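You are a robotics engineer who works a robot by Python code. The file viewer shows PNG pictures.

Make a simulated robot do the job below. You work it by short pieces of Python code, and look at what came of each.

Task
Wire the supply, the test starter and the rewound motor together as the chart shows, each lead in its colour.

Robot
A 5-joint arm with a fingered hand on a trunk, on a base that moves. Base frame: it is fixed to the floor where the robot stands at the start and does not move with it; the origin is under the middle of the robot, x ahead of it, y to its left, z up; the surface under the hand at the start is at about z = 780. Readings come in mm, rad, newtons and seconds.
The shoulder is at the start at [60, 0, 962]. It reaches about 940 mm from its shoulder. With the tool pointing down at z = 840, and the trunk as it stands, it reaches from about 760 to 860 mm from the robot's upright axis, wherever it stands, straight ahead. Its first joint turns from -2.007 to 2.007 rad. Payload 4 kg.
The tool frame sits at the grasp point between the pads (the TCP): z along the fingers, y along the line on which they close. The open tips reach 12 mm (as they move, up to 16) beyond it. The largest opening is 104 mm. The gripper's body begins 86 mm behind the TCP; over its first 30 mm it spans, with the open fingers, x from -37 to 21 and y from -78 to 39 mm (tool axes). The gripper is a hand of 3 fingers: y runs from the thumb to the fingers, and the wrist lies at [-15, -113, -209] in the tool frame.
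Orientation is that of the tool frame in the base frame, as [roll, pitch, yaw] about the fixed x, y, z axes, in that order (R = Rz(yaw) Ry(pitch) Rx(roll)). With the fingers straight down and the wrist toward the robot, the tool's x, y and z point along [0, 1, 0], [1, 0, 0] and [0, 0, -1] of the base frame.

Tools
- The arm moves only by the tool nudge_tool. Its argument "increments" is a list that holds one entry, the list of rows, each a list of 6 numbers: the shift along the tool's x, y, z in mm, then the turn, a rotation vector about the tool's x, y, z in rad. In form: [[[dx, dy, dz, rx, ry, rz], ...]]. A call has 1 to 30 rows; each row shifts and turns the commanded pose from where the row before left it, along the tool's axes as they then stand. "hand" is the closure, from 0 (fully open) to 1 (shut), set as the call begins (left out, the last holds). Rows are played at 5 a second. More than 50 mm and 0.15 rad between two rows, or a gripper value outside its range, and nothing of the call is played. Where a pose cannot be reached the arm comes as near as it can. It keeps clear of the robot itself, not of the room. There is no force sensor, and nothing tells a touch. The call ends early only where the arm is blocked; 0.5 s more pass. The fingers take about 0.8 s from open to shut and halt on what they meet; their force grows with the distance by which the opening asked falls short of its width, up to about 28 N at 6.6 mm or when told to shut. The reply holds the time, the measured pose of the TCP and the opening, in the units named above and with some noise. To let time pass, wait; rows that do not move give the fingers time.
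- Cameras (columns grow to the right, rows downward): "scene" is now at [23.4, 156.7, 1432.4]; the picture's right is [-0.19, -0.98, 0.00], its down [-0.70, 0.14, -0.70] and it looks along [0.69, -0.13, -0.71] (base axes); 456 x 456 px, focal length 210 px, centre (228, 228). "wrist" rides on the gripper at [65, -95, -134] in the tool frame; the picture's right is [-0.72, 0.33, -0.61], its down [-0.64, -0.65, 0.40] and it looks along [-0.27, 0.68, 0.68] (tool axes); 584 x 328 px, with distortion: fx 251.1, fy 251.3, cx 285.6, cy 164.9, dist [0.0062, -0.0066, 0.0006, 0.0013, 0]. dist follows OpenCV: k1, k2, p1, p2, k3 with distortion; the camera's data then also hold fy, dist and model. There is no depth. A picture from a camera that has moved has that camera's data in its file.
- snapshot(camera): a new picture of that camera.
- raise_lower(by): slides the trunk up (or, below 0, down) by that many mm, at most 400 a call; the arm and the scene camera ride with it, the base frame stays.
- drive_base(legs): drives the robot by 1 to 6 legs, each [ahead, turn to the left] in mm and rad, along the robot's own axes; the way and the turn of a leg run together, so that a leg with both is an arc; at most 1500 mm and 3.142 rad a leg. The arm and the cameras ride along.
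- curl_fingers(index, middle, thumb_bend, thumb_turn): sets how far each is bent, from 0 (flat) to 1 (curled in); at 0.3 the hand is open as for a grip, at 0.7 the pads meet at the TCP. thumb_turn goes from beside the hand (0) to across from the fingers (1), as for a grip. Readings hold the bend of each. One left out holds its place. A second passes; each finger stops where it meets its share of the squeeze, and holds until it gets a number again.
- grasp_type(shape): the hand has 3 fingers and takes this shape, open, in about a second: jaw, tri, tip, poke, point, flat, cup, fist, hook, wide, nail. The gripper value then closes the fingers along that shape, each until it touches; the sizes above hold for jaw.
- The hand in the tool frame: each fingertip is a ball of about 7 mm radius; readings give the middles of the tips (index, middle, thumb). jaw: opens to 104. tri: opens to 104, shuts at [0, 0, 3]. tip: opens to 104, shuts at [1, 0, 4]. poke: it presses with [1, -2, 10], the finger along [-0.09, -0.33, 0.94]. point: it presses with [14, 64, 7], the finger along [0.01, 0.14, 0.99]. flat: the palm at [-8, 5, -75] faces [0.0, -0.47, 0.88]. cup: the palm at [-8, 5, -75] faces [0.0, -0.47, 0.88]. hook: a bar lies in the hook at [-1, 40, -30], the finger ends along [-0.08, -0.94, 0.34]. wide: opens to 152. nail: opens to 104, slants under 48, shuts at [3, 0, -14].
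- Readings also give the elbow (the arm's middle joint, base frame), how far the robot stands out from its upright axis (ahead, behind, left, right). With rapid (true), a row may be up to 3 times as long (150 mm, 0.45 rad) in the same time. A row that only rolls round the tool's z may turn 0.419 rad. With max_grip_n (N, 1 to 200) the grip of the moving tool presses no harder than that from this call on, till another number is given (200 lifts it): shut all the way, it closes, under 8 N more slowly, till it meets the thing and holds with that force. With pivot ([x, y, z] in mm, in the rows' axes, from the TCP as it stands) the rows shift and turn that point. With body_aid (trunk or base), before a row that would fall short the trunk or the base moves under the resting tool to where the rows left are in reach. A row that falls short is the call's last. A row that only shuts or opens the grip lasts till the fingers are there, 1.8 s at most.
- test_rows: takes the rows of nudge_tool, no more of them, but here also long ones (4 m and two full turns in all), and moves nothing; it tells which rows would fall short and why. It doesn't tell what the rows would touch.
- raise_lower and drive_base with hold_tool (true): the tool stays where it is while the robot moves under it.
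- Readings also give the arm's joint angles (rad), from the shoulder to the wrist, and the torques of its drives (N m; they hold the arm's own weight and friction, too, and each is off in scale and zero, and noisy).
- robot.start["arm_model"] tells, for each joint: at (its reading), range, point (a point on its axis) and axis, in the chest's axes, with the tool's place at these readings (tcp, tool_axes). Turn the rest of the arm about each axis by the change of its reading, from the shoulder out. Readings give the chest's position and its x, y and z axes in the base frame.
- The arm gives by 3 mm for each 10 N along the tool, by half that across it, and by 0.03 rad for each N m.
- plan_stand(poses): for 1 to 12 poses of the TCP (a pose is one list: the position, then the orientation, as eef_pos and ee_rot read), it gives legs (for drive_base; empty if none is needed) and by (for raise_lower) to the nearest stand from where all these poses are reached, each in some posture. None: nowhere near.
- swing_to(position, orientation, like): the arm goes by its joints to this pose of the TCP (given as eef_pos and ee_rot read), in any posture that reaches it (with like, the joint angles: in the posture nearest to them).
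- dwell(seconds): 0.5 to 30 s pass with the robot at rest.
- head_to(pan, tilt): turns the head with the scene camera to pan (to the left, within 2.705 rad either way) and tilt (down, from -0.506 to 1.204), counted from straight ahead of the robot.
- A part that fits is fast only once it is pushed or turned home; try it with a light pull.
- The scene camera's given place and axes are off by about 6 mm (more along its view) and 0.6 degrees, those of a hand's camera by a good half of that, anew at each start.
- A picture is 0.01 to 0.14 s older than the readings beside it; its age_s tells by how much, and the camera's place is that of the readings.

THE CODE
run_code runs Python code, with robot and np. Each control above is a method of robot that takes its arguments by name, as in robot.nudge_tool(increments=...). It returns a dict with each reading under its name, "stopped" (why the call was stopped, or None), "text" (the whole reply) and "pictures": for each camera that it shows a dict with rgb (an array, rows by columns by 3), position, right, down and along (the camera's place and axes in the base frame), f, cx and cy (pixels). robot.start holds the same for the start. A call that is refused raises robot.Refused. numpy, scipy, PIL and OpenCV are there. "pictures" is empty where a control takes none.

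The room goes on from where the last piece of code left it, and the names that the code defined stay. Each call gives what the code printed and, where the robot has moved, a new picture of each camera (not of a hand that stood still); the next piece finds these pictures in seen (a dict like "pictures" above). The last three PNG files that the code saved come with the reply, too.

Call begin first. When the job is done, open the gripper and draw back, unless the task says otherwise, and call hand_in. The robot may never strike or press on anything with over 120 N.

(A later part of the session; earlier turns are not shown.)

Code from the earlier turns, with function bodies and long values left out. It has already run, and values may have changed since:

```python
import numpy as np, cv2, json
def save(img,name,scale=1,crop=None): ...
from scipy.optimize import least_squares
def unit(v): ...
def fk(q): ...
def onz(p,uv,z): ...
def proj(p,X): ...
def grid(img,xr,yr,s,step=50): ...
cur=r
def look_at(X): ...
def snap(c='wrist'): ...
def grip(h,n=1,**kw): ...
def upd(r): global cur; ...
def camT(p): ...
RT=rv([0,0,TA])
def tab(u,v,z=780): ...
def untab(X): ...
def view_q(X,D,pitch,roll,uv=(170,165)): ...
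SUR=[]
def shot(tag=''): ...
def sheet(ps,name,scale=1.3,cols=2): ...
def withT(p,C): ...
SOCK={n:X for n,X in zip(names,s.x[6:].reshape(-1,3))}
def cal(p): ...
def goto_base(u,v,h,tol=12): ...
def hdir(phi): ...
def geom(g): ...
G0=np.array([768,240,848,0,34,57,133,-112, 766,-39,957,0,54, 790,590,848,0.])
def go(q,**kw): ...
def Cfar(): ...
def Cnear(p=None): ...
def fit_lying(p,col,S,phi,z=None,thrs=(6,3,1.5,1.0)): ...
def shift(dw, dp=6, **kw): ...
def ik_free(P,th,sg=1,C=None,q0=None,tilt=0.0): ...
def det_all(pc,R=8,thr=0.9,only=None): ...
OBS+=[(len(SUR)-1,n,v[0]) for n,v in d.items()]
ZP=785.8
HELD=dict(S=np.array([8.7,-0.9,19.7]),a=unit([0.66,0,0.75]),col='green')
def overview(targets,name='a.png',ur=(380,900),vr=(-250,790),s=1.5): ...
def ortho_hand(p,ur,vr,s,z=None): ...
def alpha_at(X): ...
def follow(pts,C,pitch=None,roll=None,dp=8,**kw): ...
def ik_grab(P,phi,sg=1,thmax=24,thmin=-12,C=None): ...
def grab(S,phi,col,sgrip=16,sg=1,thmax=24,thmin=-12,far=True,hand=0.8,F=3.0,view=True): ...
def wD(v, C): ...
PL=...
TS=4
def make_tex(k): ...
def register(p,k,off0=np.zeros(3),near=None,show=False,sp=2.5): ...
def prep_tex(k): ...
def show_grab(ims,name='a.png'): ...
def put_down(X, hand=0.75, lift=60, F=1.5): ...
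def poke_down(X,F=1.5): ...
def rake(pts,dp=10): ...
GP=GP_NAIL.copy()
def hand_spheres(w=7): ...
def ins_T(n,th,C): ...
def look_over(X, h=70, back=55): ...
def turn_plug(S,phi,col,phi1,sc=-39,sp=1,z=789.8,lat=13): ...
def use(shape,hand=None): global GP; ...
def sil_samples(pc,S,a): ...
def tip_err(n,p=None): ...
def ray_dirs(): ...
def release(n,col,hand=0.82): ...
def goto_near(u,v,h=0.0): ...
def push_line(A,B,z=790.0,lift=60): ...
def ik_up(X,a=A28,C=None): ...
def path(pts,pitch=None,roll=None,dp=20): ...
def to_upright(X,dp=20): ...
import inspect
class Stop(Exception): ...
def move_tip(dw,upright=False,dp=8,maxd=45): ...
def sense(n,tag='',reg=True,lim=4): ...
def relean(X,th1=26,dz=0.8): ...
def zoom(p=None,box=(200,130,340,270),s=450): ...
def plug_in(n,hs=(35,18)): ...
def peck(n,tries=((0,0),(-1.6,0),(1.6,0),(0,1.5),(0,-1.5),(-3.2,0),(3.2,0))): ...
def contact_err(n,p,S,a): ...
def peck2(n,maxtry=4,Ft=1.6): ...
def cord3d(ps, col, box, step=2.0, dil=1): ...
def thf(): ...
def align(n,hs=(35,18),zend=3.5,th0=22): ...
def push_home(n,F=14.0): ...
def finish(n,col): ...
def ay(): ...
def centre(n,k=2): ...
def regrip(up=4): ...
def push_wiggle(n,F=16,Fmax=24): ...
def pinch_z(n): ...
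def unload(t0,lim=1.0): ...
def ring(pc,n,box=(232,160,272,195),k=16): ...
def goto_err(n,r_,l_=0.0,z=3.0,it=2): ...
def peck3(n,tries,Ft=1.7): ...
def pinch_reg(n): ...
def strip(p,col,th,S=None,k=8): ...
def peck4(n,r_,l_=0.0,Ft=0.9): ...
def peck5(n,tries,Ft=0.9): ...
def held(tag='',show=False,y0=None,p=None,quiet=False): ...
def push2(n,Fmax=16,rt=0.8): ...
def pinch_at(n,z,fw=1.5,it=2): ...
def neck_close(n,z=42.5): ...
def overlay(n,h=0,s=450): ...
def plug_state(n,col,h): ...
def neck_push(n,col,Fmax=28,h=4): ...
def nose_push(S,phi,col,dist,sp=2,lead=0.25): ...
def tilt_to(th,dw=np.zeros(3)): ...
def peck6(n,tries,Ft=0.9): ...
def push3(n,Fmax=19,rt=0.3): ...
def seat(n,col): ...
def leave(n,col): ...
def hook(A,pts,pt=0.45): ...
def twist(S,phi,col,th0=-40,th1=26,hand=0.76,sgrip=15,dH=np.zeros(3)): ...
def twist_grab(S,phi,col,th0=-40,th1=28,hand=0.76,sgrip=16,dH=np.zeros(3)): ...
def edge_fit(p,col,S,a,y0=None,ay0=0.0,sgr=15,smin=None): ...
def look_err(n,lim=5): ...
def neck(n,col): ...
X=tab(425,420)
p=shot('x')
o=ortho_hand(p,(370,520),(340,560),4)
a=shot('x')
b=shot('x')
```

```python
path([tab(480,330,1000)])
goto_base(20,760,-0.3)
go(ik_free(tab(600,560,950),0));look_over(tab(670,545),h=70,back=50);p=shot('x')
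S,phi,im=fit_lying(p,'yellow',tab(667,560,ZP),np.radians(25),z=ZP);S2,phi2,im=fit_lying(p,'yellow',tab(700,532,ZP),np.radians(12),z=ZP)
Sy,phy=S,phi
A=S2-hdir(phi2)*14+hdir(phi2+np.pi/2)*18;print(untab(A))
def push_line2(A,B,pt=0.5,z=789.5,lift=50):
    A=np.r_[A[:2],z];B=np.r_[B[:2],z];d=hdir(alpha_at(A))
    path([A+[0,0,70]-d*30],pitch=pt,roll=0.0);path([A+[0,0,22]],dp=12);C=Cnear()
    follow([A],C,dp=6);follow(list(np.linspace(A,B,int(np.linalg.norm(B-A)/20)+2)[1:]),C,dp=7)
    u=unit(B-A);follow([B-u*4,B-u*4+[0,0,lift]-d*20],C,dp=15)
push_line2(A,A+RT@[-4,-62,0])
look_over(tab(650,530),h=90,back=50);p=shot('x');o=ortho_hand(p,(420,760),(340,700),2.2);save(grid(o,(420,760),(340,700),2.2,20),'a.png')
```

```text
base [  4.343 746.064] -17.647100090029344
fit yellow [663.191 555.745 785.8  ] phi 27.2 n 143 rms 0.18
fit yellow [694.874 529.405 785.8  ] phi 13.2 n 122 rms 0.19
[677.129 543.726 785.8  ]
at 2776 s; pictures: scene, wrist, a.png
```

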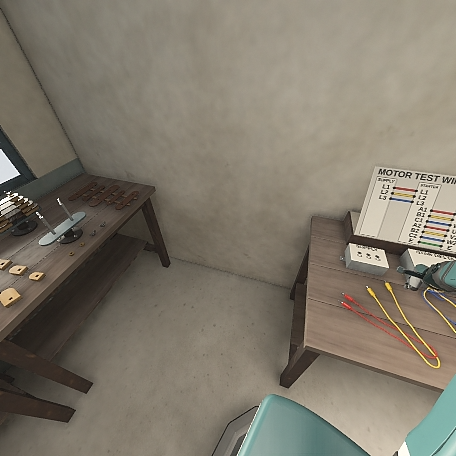

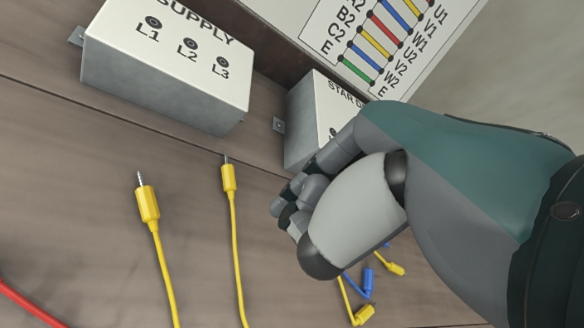

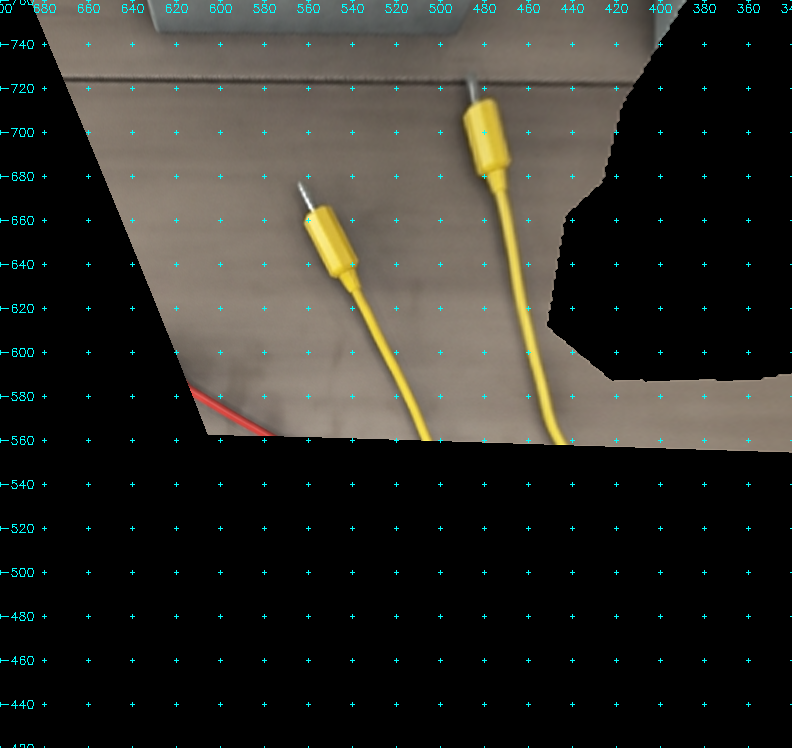

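```python
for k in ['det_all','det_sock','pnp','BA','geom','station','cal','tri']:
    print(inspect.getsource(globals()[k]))
print({k:untab(v).round(1) for k,v in SOCK.items()}); print(type(OBS),len(OBS),list(OBS.items())[:1] if isinstance(OBS,dict) else OBS[:2],TS)
```

```text
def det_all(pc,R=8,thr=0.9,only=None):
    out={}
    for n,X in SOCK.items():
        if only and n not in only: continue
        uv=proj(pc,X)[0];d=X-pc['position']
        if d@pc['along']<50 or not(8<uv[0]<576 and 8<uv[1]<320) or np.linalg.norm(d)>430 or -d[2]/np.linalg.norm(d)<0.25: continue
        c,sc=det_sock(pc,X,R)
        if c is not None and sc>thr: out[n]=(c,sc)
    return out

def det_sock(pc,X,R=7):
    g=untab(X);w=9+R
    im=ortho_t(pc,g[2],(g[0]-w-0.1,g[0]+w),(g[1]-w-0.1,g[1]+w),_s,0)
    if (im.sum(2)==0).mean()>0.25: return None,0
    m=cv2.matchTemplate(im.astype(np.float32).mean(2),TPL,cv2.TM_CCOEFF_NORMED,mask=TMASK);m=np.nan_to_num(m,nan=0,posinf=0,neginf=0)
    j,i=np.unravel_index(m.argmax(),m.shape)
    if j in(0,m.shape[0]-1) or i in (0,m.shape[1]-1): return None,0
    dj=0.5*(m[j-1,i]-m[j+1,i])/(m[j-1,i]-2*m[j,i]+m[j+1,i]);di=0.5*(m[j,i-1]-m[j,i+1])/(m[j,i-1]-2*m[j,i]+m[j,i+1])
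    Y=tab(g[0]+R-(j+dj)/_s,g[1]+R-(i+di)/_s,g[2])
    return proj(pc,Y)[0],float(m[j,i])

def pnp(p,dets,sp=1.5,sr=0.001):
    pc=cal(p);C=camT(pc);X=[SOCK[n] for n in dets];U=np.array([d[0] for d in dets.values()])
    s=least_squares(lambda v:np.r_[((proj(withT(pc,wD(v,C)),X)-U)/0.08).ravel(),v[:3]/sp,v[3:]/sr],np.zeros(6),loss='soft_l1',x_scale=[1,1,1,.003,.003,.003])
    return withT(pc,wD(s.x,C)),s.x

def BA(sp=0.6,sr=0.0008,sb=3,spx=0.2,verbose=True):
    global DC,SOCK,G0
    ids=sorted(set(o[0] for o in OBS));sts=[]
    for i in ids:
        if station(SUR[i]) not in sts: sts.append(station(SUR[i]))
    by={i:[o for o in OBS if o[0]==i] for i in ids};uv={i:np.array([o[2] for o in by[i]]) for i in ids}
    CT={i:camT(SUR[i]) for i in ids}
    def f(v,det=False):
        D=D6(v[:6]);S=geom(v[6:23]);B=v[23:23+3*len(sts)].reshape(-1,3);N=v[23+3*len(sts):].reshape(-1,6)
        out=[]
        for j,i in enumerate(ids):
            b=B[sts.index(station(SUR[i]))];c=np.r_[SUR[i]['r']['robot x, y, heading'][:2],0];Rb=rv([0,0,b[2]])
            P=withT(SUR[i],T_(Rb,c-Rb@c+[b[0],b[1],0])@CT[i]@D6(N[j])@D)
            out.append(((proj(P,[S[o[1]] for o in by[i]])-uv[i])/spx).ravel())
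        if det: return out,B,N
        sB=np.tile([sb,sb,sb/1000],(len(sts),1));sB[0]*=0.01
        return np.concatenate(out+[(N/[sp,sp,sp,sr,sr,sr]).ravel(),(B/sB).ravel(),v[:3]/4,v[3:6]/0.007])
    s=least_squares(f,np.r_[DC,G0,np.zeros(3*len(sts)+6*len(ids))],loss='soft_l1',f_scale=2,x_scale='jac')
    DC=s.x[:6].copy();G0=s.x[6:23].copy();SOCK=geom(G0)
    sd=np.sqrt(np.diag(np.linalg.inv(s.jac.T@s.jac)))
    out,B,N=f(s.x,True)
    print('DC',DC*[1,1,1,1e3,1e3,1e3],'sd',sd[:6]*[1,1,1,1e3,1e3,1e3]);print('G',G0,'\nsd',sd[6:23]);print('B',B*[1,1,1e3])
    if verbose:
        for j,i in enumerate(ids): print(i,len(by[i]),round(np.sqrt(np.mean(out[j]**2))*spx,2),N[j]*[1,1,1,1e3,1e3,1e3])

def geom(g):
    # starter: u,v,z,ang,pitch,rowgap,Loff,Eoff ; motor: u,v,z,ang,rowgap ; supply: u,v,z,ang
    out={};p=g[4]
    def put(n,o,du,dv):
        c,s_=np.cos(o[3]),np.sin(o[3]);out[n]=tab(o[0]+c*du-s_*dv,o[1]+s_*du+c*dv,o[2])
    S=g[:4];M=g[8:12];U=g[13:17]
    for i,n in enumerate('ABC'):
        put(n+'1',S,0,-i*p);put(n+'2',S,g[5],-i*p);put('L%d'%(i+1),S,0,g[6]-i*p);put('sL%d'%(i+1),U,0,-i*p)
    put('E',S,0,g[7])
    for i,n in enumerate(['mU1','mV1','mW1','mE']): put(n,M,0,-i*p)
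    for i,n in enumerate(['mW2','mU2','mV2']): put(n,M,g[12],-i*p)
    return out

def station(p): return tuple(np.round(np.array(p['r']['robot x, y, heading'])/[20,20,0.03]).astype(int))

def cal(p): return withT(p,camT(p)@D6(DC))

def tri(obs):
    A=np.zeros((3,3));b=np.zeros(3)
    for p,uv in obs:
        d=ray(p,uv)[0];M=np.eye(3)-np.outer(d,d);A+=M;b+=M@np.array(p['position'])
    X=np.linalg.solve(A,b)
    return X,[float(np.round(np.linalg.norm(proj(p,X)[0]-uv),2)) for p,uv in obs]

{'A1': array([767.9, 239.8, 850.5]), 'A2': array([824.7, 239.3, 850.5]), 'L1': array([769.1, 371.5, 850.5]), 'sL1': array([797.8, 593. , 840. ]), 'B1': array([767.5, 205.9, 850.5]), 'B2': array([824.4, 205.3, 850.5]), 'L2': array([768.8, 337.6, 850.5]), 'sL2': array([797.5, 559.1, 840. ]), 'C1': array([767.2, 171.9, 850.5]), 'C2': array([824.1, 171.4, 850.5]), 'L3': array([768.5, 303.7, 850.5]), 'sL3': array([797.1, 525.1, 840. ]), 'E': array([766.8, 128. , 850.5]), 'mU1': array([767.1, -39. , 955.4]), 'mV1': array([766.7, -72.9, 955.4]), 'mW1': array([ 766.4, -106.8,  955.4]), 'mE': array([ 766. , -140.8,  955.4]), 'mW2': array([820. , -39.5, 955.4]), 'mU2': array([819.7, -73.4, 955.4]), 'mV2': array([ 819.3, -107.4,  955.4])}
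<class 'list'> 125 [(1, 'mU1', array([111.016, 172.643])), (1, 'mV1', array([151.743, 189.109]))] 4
at 2776 s; pictures: none, as the robot has not moved
```

```python
Xs=SOCK['sL2']+RT@[10,0,0];views=[]
path([tab(640,520,1000)])
for D,pt,rl,uv in [(240,1.2,0.3,(150,165)),(230,1.3,0.8,(150,165)),(230,0.9,0.0,(150,140)),(240,0.7,0.5,(160,120)),(260,1.1,-0.3,(130,200)),(300,1.15,0.5,(110,60)),(230,0.5,-0.5,(150,140))]:
    q,e=view_q(Xs,D,pt,rl,uv);T=Cfar()@fk(q);H=hand_spheres(20);Pw=untab(H[:,:3]@T[:3,:3].T+T[:3,3]) if False else (H[:,:3]@T[:3,:3].T+T[:3,3])@RT
    tipw=untab(T[:3,3]);ok=e<1 and tipw[2]>925 and (Pw[:,2]-H[:,3]).min()>905 and (Pw[:,0]+H[:,3]).max()<890
    print(q.round(2),round(e,1),tipw.round(0),round((Pw[:,0]+H[:,3]).max()),ok)
    views.append((q,ok))
```

```text
[0.08 1.13 0.62 1.02 0.3 ] 0.0 [756. 475. 913.] 813 False
[0.08 1.   0.94 0.94 0.8 ] 0.0 [724. 497. 892.] 763 False
[0.07 0.88 1.2  0.4  0.  ] 0.0 [749. 472. 905.] 806 False
[ 0.08  0.75  1.75 -0.23  0.5 ] 0.0 [690. 502. 852.] 726 False
[ 0.    1.29  0.21  1.17 -0.3 ] 48.6 [788. 499. 953.] 851 False
[0.16 0.62 1.6  0.51 0.5 ] 0.0 [619. 480. 907.] 665 False
[ 0.01  0.75  1.54 -0.22 -0.5 ] 0.0 [761. 491. 932.] 805 True
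at 2778 s; pictures: scene, wrist
```

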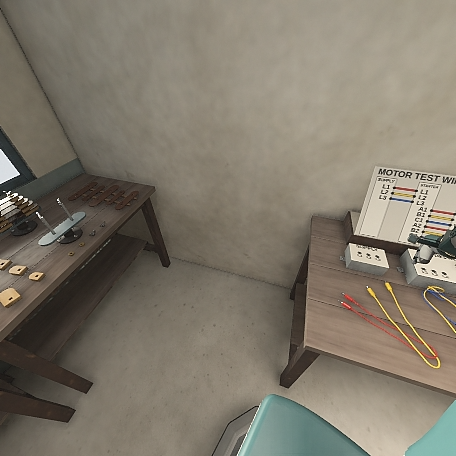

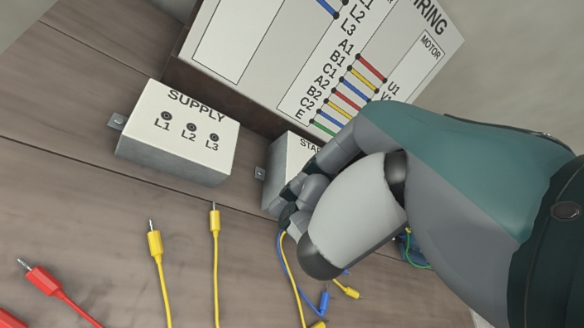

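```python
ids=[]
for j in (0,2,6,1,5,3):
    go(views[j][0]);upd(robot.dwell(seconds=0.7));shot('su');ids.append(len(SUR)-1)
path([tab(640,480,950)])
for D,pt,rl,uv in [(250,0.8,0.0,(230,50)),(280,1.0,0.0,(190,50))]:
    q,e=view_q(Xs,D,pt,rl,uv);tipw=untab((Cfar()@fk(q))[:3,3]);print(tipw.round(0),e)
    if e<1 and (tipw[2]>890 or tipw[0]<680 and tipw[2]>840): go(q);upd(robot.dwell(seconds=0.7));shot('su');ids.append(len(SUR)-1)
path([tab(620,520,980)])
sheet([SUR[i] for i in ids],'a.png',scale=0.9,cols=3)
SO={i:det_all(cal(SUR[i]),only=['sL1','sL2','sL3','L1','L2','L3']) for i in ids}
for i in ids: print(i,untab(SUR[i]['position']).round(0),{k:untab(onz(cal(SUR[i]),[v[0]],SOCK[k][2])[0]-SOCK[k])[:2].round(1).tolist() for k,v in SO[i].items()})
```

```text
[668. 501. 836.] 3.3774032863797785e-12
[653. 479. 893.] 4.687428401686771e-13
499 [ 746.  545. 1073.] {'sL1': [0.2, 0.5], 'sL2': [0.2, 0.3], 'sL3': [0.3, 0.2]}
500 [ 681.  567. 1039.] {'sL1': [-0.6, 0.4], 'sL2': [-0.6, 0.3], 'sL3': [-0.6, 0.1]}
501 [630. 596. 987.] {'L1': [0.9, 0.7], 'sL1': [0.2, 0.7], 'sL2': [0.2, 0.4], 'sL3': [0.2, 0.4]}
502 [ 743.  532. 1062.] {'L1': [-0.2, 2.3], 'sL1': [-1.6, 0.8], 'sL2': [-1.6, 0.9], 'L3': [-0.2, 2.7], 'sL3': [-1.6, 1.0]}
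503 [ 613.  544. 1071.] {'L1': [0.4, 1.7], 'sL1': [-1.1, 1.7], 'L2': [0.6, 1.7], 'sL2': [-1.0, 1.6], 'L3': [0.6, 1.5], 'sL3': [-0.9, 1.6]}
504 [616. 590. 983.] {'sL1': [-3.3, 0.6], 'sL2': [-3.2, 1.0], 'sL3': [-3.1, 1.4]}
505 [ 603.  571. 1035.] {'sL1': [-0.8, -0.5], 'sL2': [-0.8, -0.6], 'sL3': [-0.8, -0.6]}
at 2798 s; pictures: scene, wrist, a.png
```

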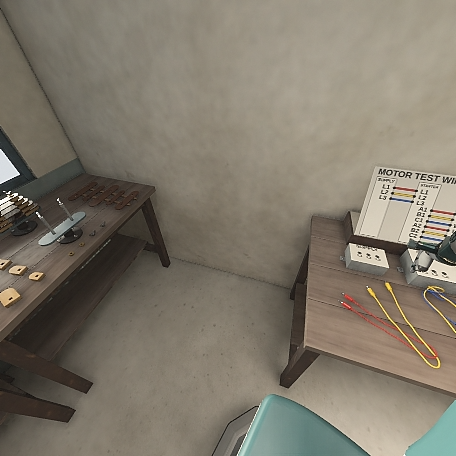

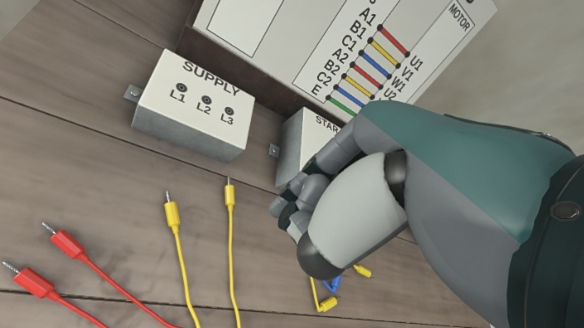

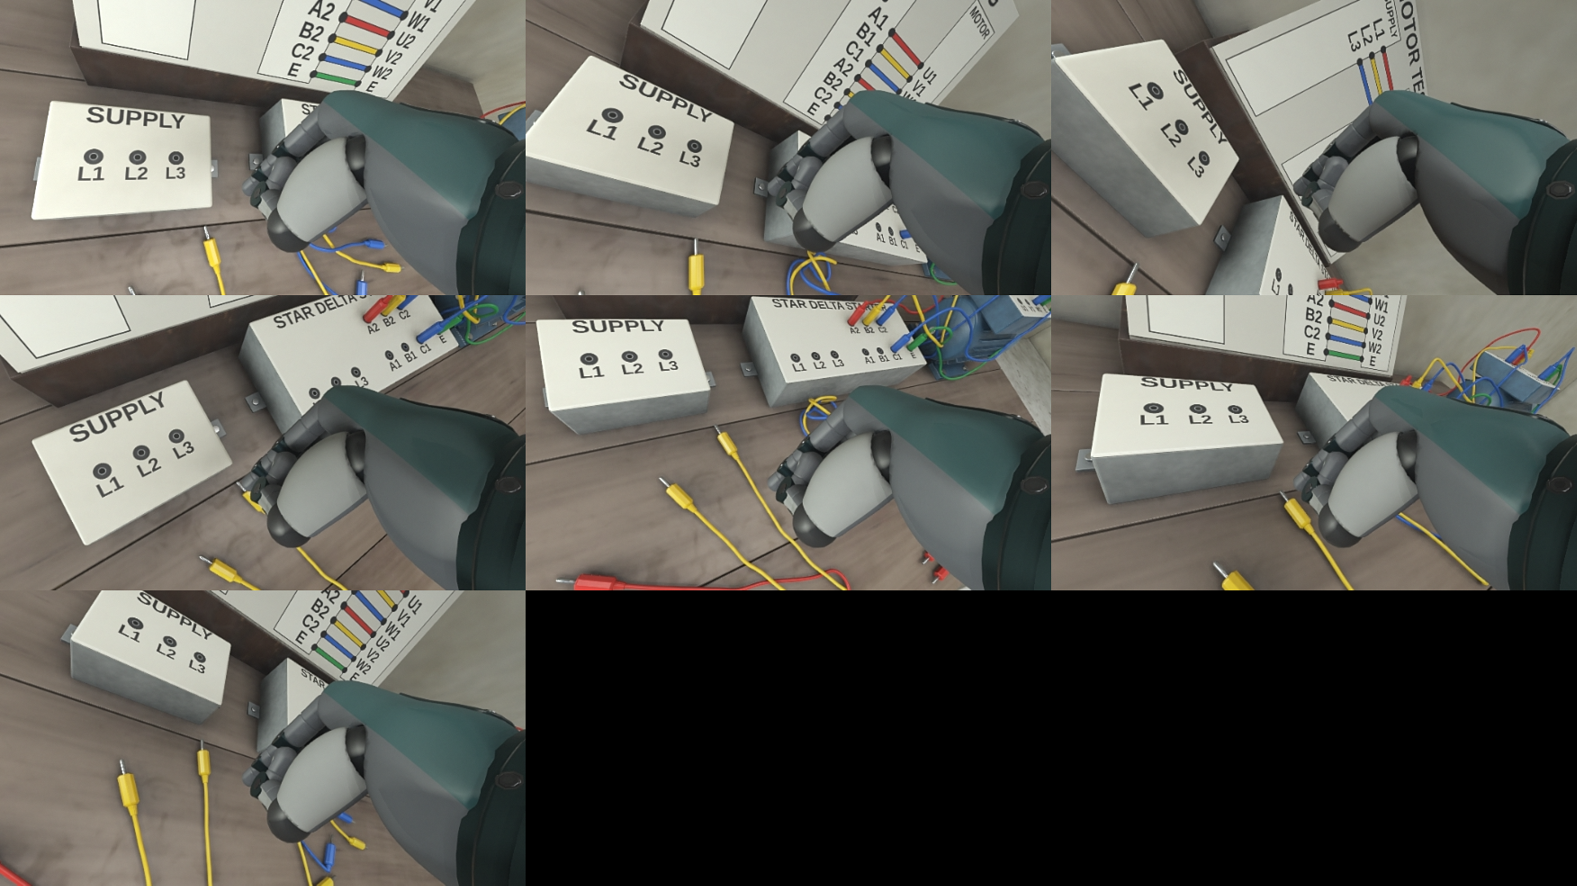

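```python
def fs_(v):
    g=G0.copy();g[13:17]=v[:4];S=geom(g);out=[]
    for j,i in enumerate(ids):
        pc=cal(SUR[i]);C=wD(v[6+6*j:12+6*j],camT(pc));C[:2,3]+=v[4:6]
        out.append(((proj(withT(pc,C),[S[k] for k in SO[i]])-np.array([d[0] for d in SO[i].values()]))/0.12).ravel())
    return np.concatenate(out+[(v[6:].reshape(-1,6)/[.8,.8,.8,.001,.001,.001]).ravel(),v[4:6]/3])
s=least_squares(fs_,np.r_[G0[13:17],0,0,np.zeros(6*len(ids))],x_scale='jac',loss='soft_l1',f_scale=2)
sd=np.sqrt(np.diag(np.linalg.inv(s.jac.T@s.jac)));print(G0[13:17],s.x[:6],sd[:6],np.std(s.fun))
G0[13:17]=s.x[:4];SOCK=geom(G0)
PL['su']=dict(z=SOCK['sL1'][2],ur=(735,865),vr=(480,640),src=[ids[0],ids[1],ids[3],ids[4]],box=(750,845,495,625))
_da=det_all
def det_all(pc,R=8,thr=0.9,only=None): return _da(pc,R,thr,only or ['sL1','sL2','sL3'])
make_tex('su');det_all=_da
save(grid(np.repeat(np.clip(PL['su']['raw'],0,255).astype(np.uint8)[...,None],3,2),(735,865),(480,640),TS,10),'a.png')
```

```text
[797.825 592.985 840.018  -0.01 ] [796.382 592.577 840.353  -0.009  -0.697  -0.752] [0.208 0.285 0.248 0.001 0.357 0.457] 0.4334245713252463
at 2798 s; pictures: a.png
```

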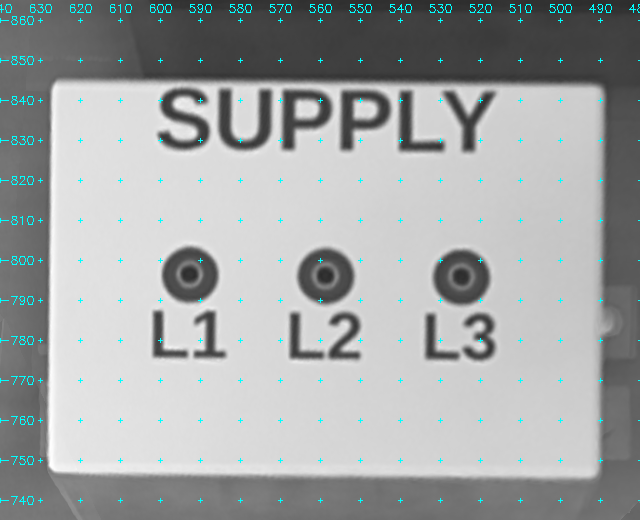

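```python
PL['su']['box']=(750,842,493,624);prep_tex('su')
g=register(SUR[ids[5]],'su',near=SOCK['sL2']);print(g['cc'],g['off'])
use('nail',0.8)
print(ik_grab(Sy-hdir(phy)*16,phy,1,28,22))
S,phi,ims=grab(Sy,phy,'yellow',thmin=22,thmax=28,hand=0.78);show_grab(ims);print(ay())
```

```text
0.9758140492042744 [-0.214 -0.852  1.846]
(array([ 0.04 ,  0.847,  1.869, -0.362,  0.724]), {'th': np.float64(28.0), 'skew': np.float64(10.8), 'err': np.float64(0.0)})
fit yellow [662.175 556.767 785.8  ] phi 27.0 n 126 rms 0.20
{'th': np.float64(28.0), 'skew': np.float64(11.1), 'err': np.float64(0.0)}
touch z 787.7 F 6.4
w 10.3 7.5 [[3.3, 10.7, -13.5], [-7.8, -3.0, -57.6], [3.1, -13.5, -15.7]]
got w 7.5 S [17.9 -2.3 -5. ] th 28.5 res 0.17 n 39 tip [672.5 571.9 802.3] off-vert 89.4
-0.0506790350375764
at 2814 s; pictures: scene, wrist, a.png
```

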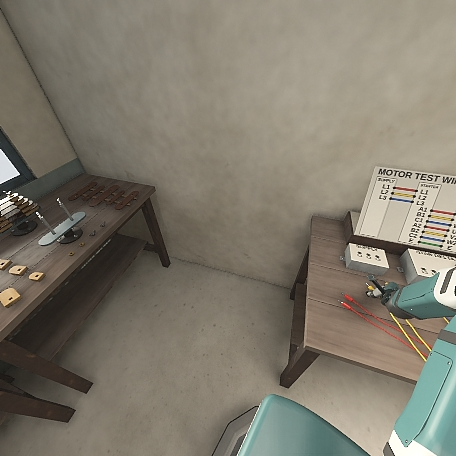

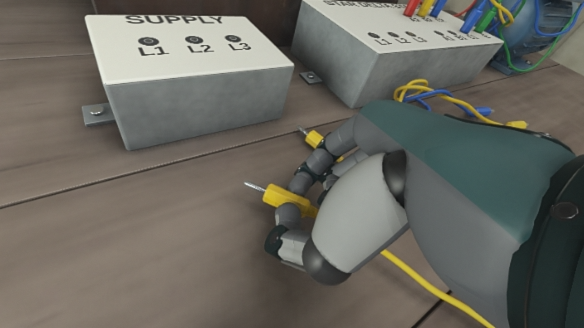

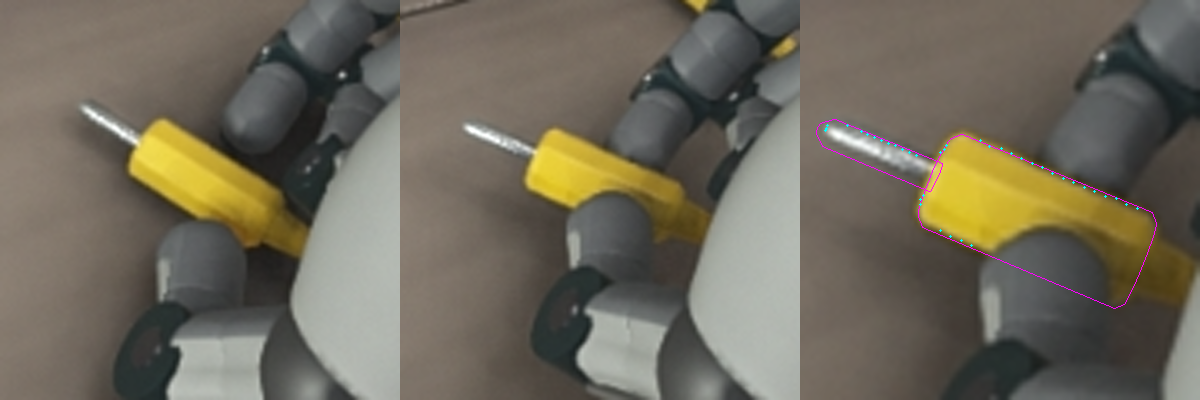

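```python
look_at(tab(500,430,780));L=[]
path([tab(640,550,860),tab(585,540,940),tab(460,480,1010)],dp=16);L.append(snap('scene')['rgb'])
path([tab(350,380,990),tab(280,300,930)],dp=14);L.append(snap('scene')['rgb'])
path([tab(215,250,900)],dp=12);L.append(snap('scene')['rgb']);print(cur['width'],ay())
save(np.hstack([x[110:350,110:350] for x in L]),'a.png',2.2)
```

```text
7.1 -0.05059688971811486
at 2829 s; pictures: scene, wrist, a.png
```

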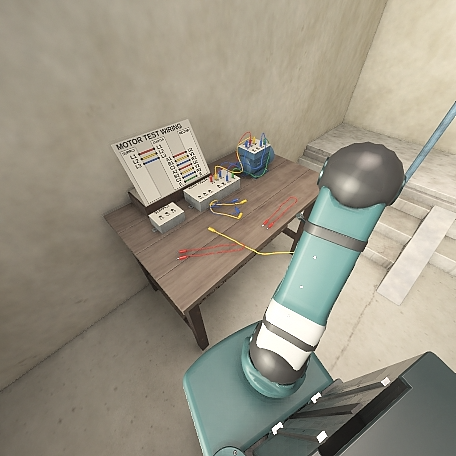

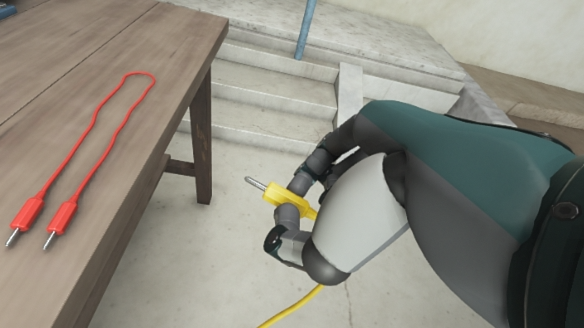

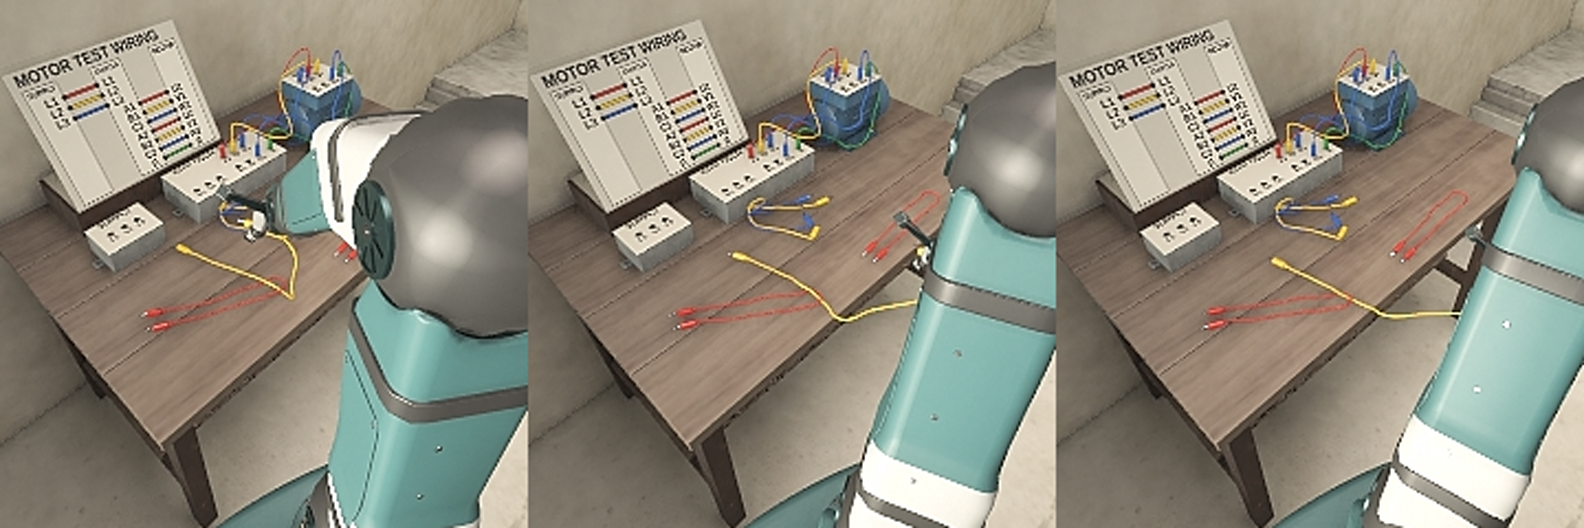

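```python
L=[]
for X in [tab(140,190,905),tab(75,135,915),tab(20,90,930)]:
    path([X],dp=8);L.append(snap('scene')['rgb'])
print(cur['width'],ay())
save(np.hstack([x[190:310,180:300] for x in L]),'a.png',4.2)
```

```text
6.7 -0.013300533028644581
at 2839 s; pictures: scene, wrist, a.png
```

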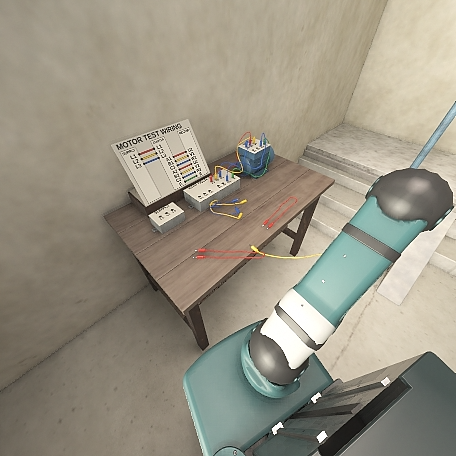

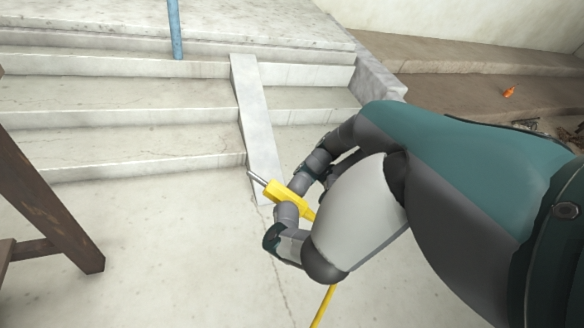

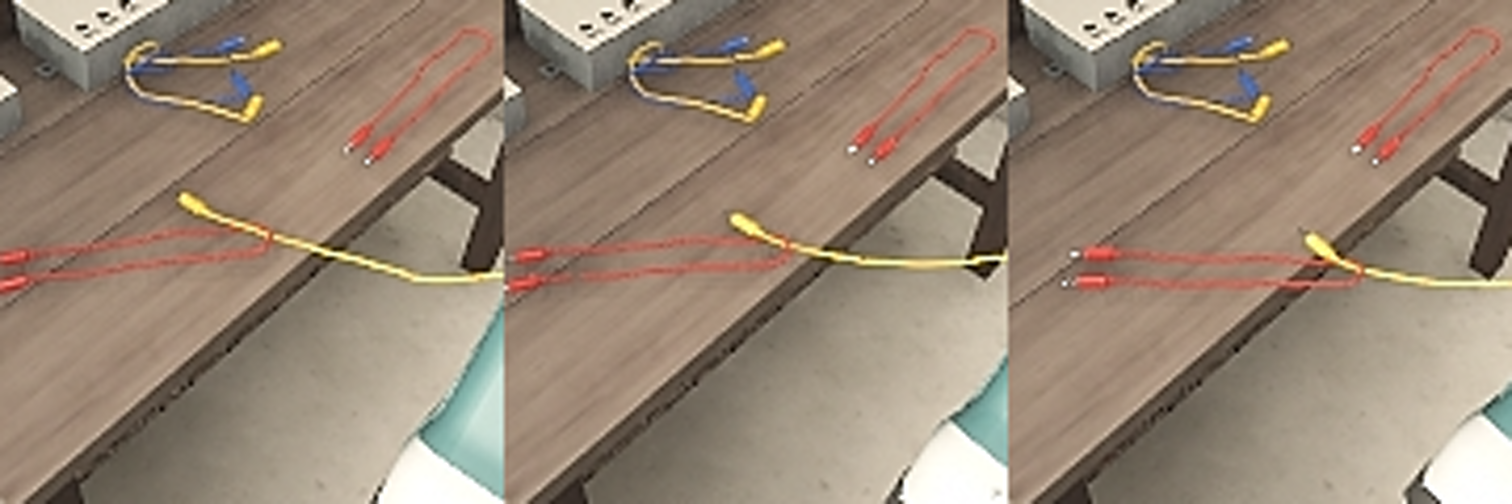

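```python
L=[]
path([tab(120,170,1090)],dp=16);path([tab(260,280,1190)],pitch=0.75,dp=16);L.append(snap('scene')['rgb'])
path([tab(420,370,1240)],pitch=0.65,dp=14);L.append(snap('scene')['rgb'])
path([tab(520,390,1290)],pitch=0.6,dp=10);upd(robot.dwell(seconds=1));L.append(snap('scene')['rgb'])
print(cur['width'],ay())
save(np.hstack([x[150:310,150:310] for x in L]),'a.png',3.2)
```

```text
6.5 0.042770939419361435
at 2857 s; pictures: scene, wrist, a.png
```

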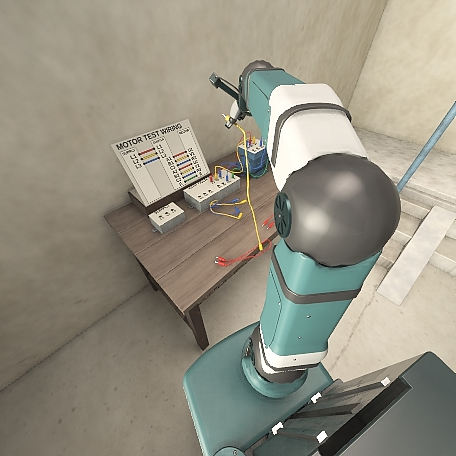

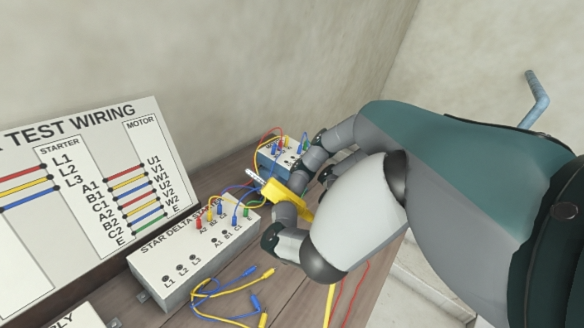

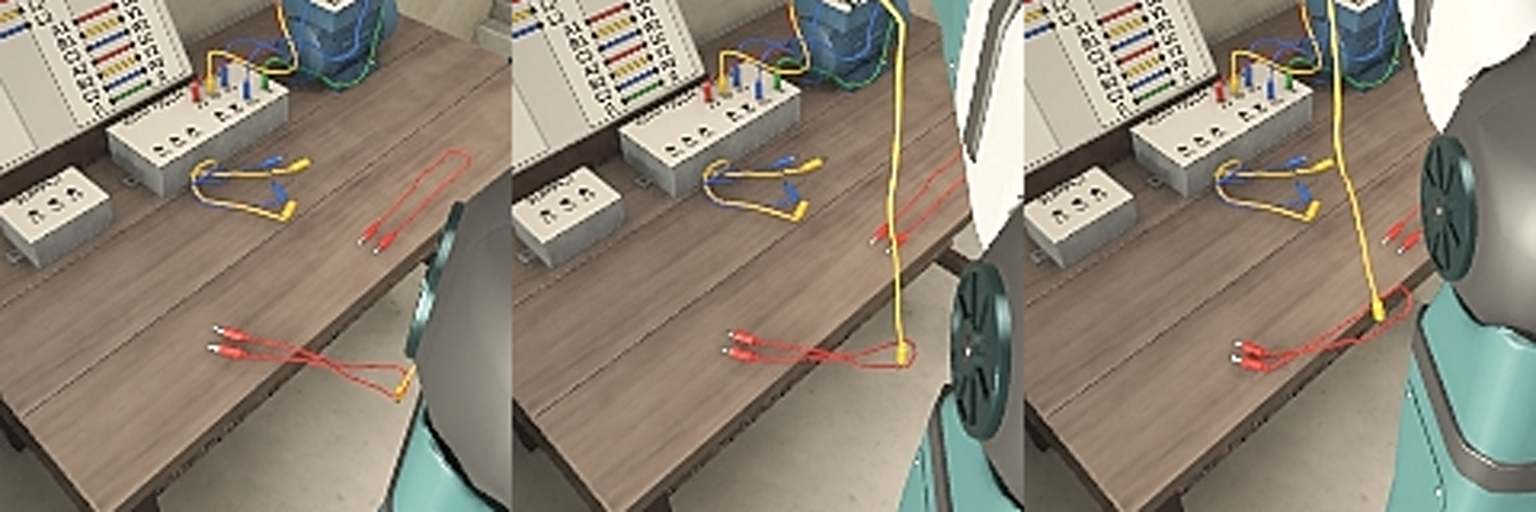

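```python
L=[snap('scene')['rgb']]
path([tab(590,410,1265)],dp=8);upd(robot.dwell(seconds=0.5));L.append(snap('scene')['rgb'])
path([tab(660,430,1245)],dp=8);upd(robot.dwell(seconds=1));L.append(snap('scene')['rgb'])
save(np.hstack([cv2.resize(x[195:295,195:295],(520,520),interpolation=cv2.INTER_CUBIC) for x in L]),'a.png')
```

```text
at 2867 s; pictures: scene, wrist, a.png
```

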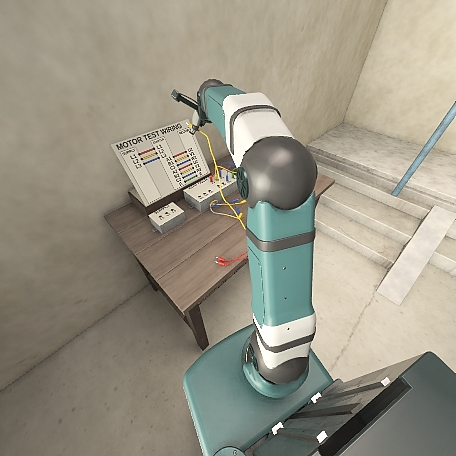

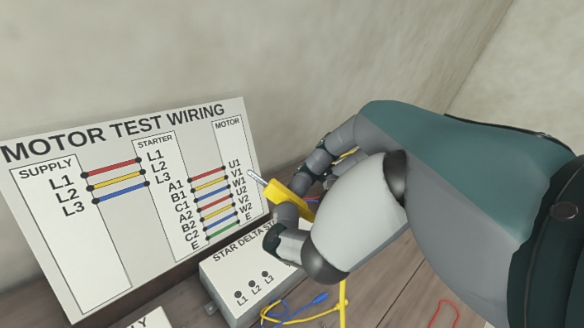

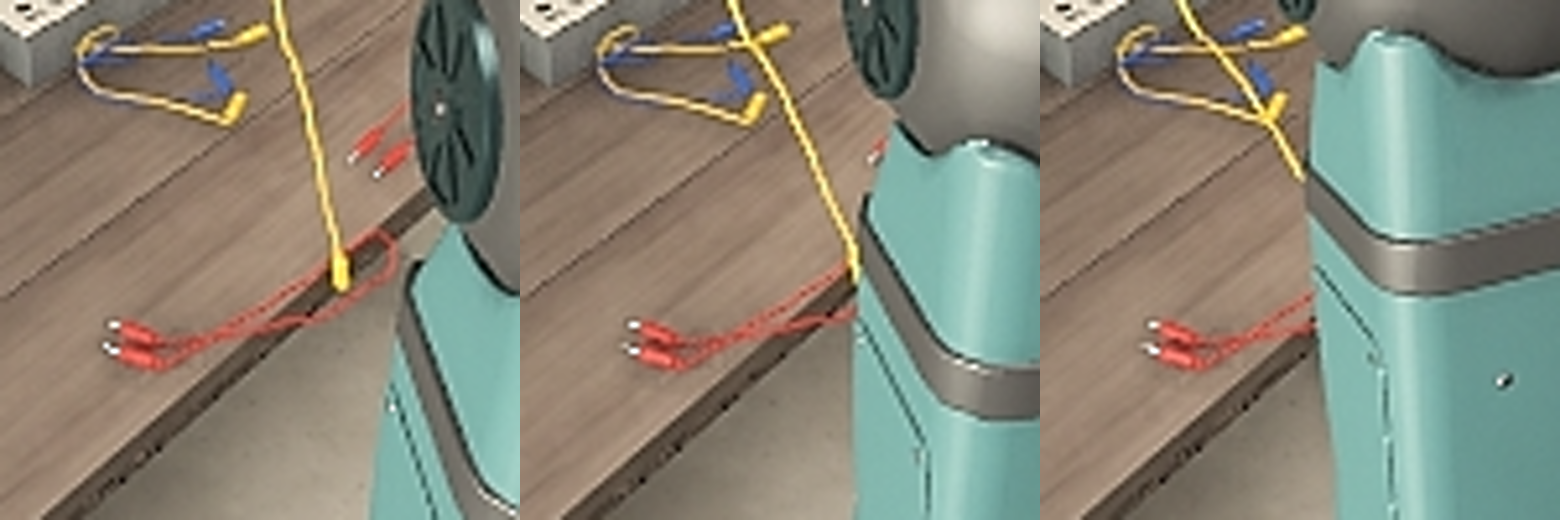

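```python
L=[]
for X in [tab(640,430,1300),tab(600,420,1350),tab(540,400,1400)]:
    path([X],pitch=0.55,dp=8);upd(robot.dwell(seconds=0.7));L.append(snap('scene')['rgb'])
save(np.hstack([cv2.resize(x[185:305,185:305],(520,520),interpolation=cv2.INTER_CUBIC) for x in L]),'a.png');held('hang')
```

```text
hang w 6.2 S [ 22.2  -2.3 -11.6] th 3.3 res 0.26 n 53 tip [ 568.8  416.4 1415.4] off-vert 120.8
at 2877 s; pictures: scene, wrist, a.png
```

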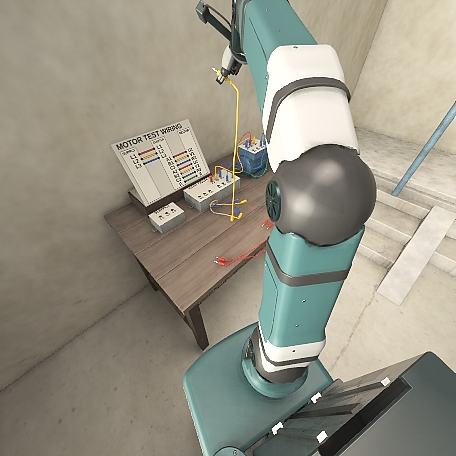

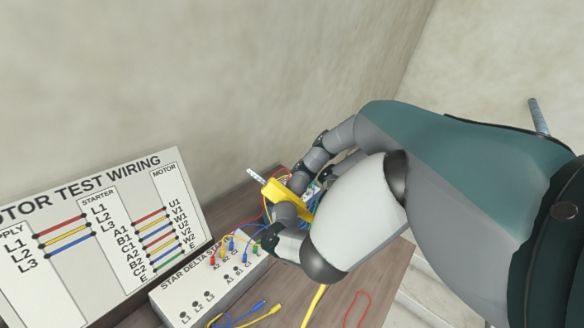

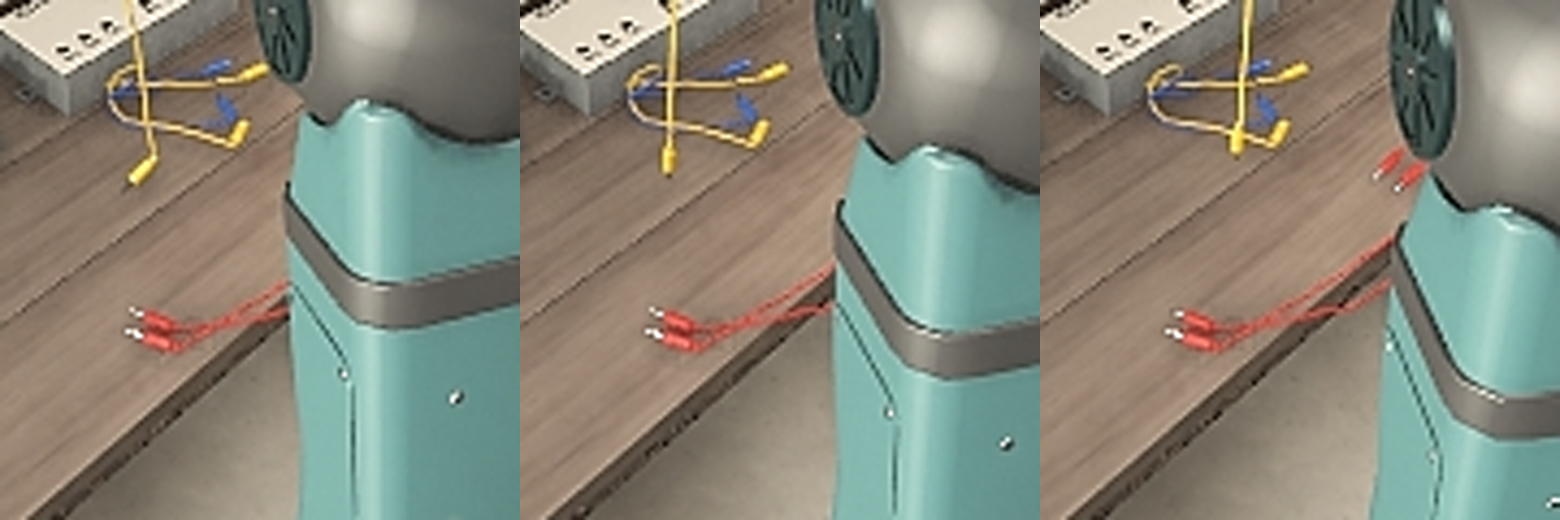

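```python
path([tab(600,560,1400),tab(600,700,1390)],pitch=0.55,dp=14);upd(robot.dwell(seconds=1.5))
path([tab(600,715,1310),tab(590,660,1250),tab(575,570,1130),tab(600,530,990),tab(650,585,870)],pitch=0.7,dp=14)
held('pd');HELD['a']=np.array([np.cos(0.3),0,np.sin(0.3)])
put_down(tab(660,605),hand=0.62,lift=60);grip(0.8,2)
path([tab(560,520,980)])
acc=overview([(tab(560,600,780),340,1.25,0.3),(tab(420,400,780),330,1.25,0.3)],ur=(300,760),vr=(150,780),s=1.9)
```

```text
pd w 6.4 S [20.5 -2.3 -9.5] th 10.7 res 0.18 n 45 tip [674.7 608.3 880.7] off-vert 109.6
touch z 788.6 F 2.0
at 2913 s; pictures: scene, wrist, a.png
```

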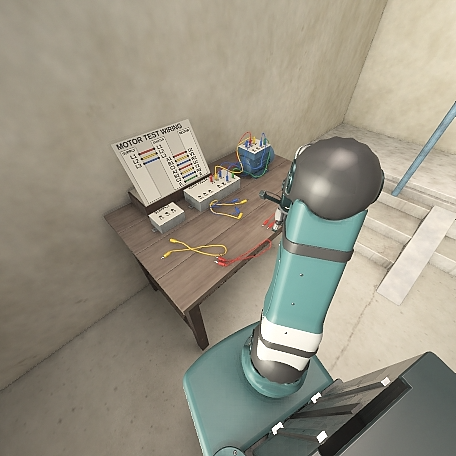

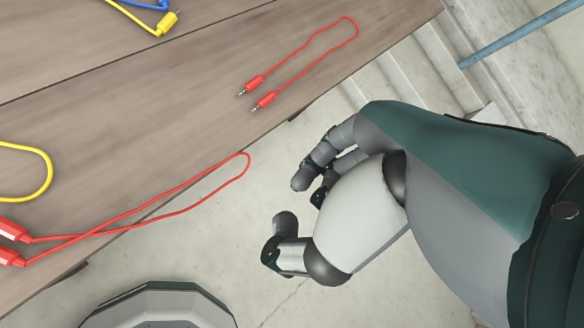

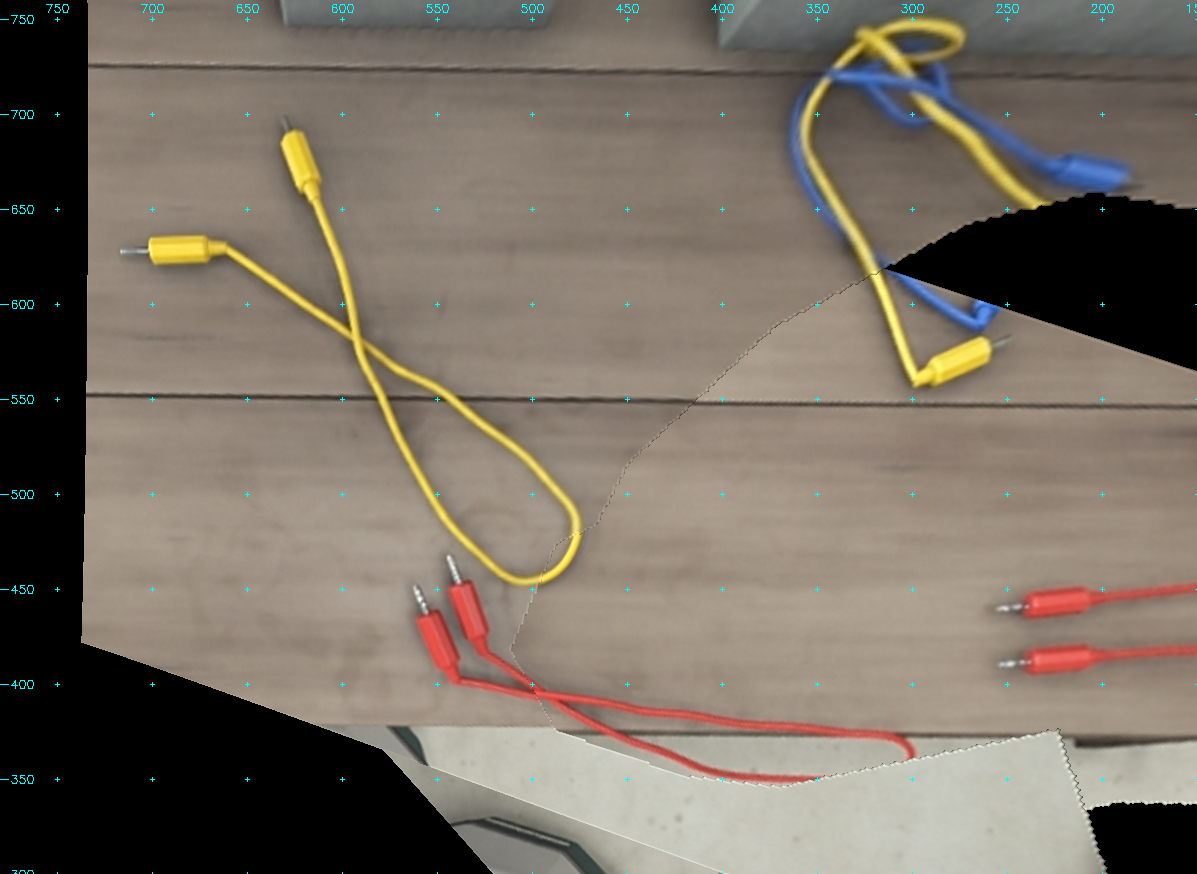

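```python
use('poke');look_over(tab(380,370),h=70,back=55);p=shot('x')
o=ortho_hand(p,(320,480),(270,480),4);save(grid(o,(320,480),(270,480),4,20),'b.png')
A=tab(364,352,788.3);go(ik_free(A+[0,0,40],0));go(ik_free(A+[0,0,16],0,C=Cnear()));C=Cnear();follow([A],C,dp=6);a=shot('x')
follow([tab(390,350,788.3),tab(430,345,788.3),tab(470,338,788.3)],C,dp=6);b=shot('x');shift(RT@[-5,0,0]);shift([0,0,60],dp=15)
look_over(tab(440,420),h=110,back=70);p=shot('x')
o=ortho_hand(p,(320,600),(230,620),2.5);save(grid(o,(320,600),(230,620),2.5,20),'a.png');sheet([a,b],'c.png')
```

```text
at 2927 s; pictures: scene, wrist, b.png, a.png, c.png
```

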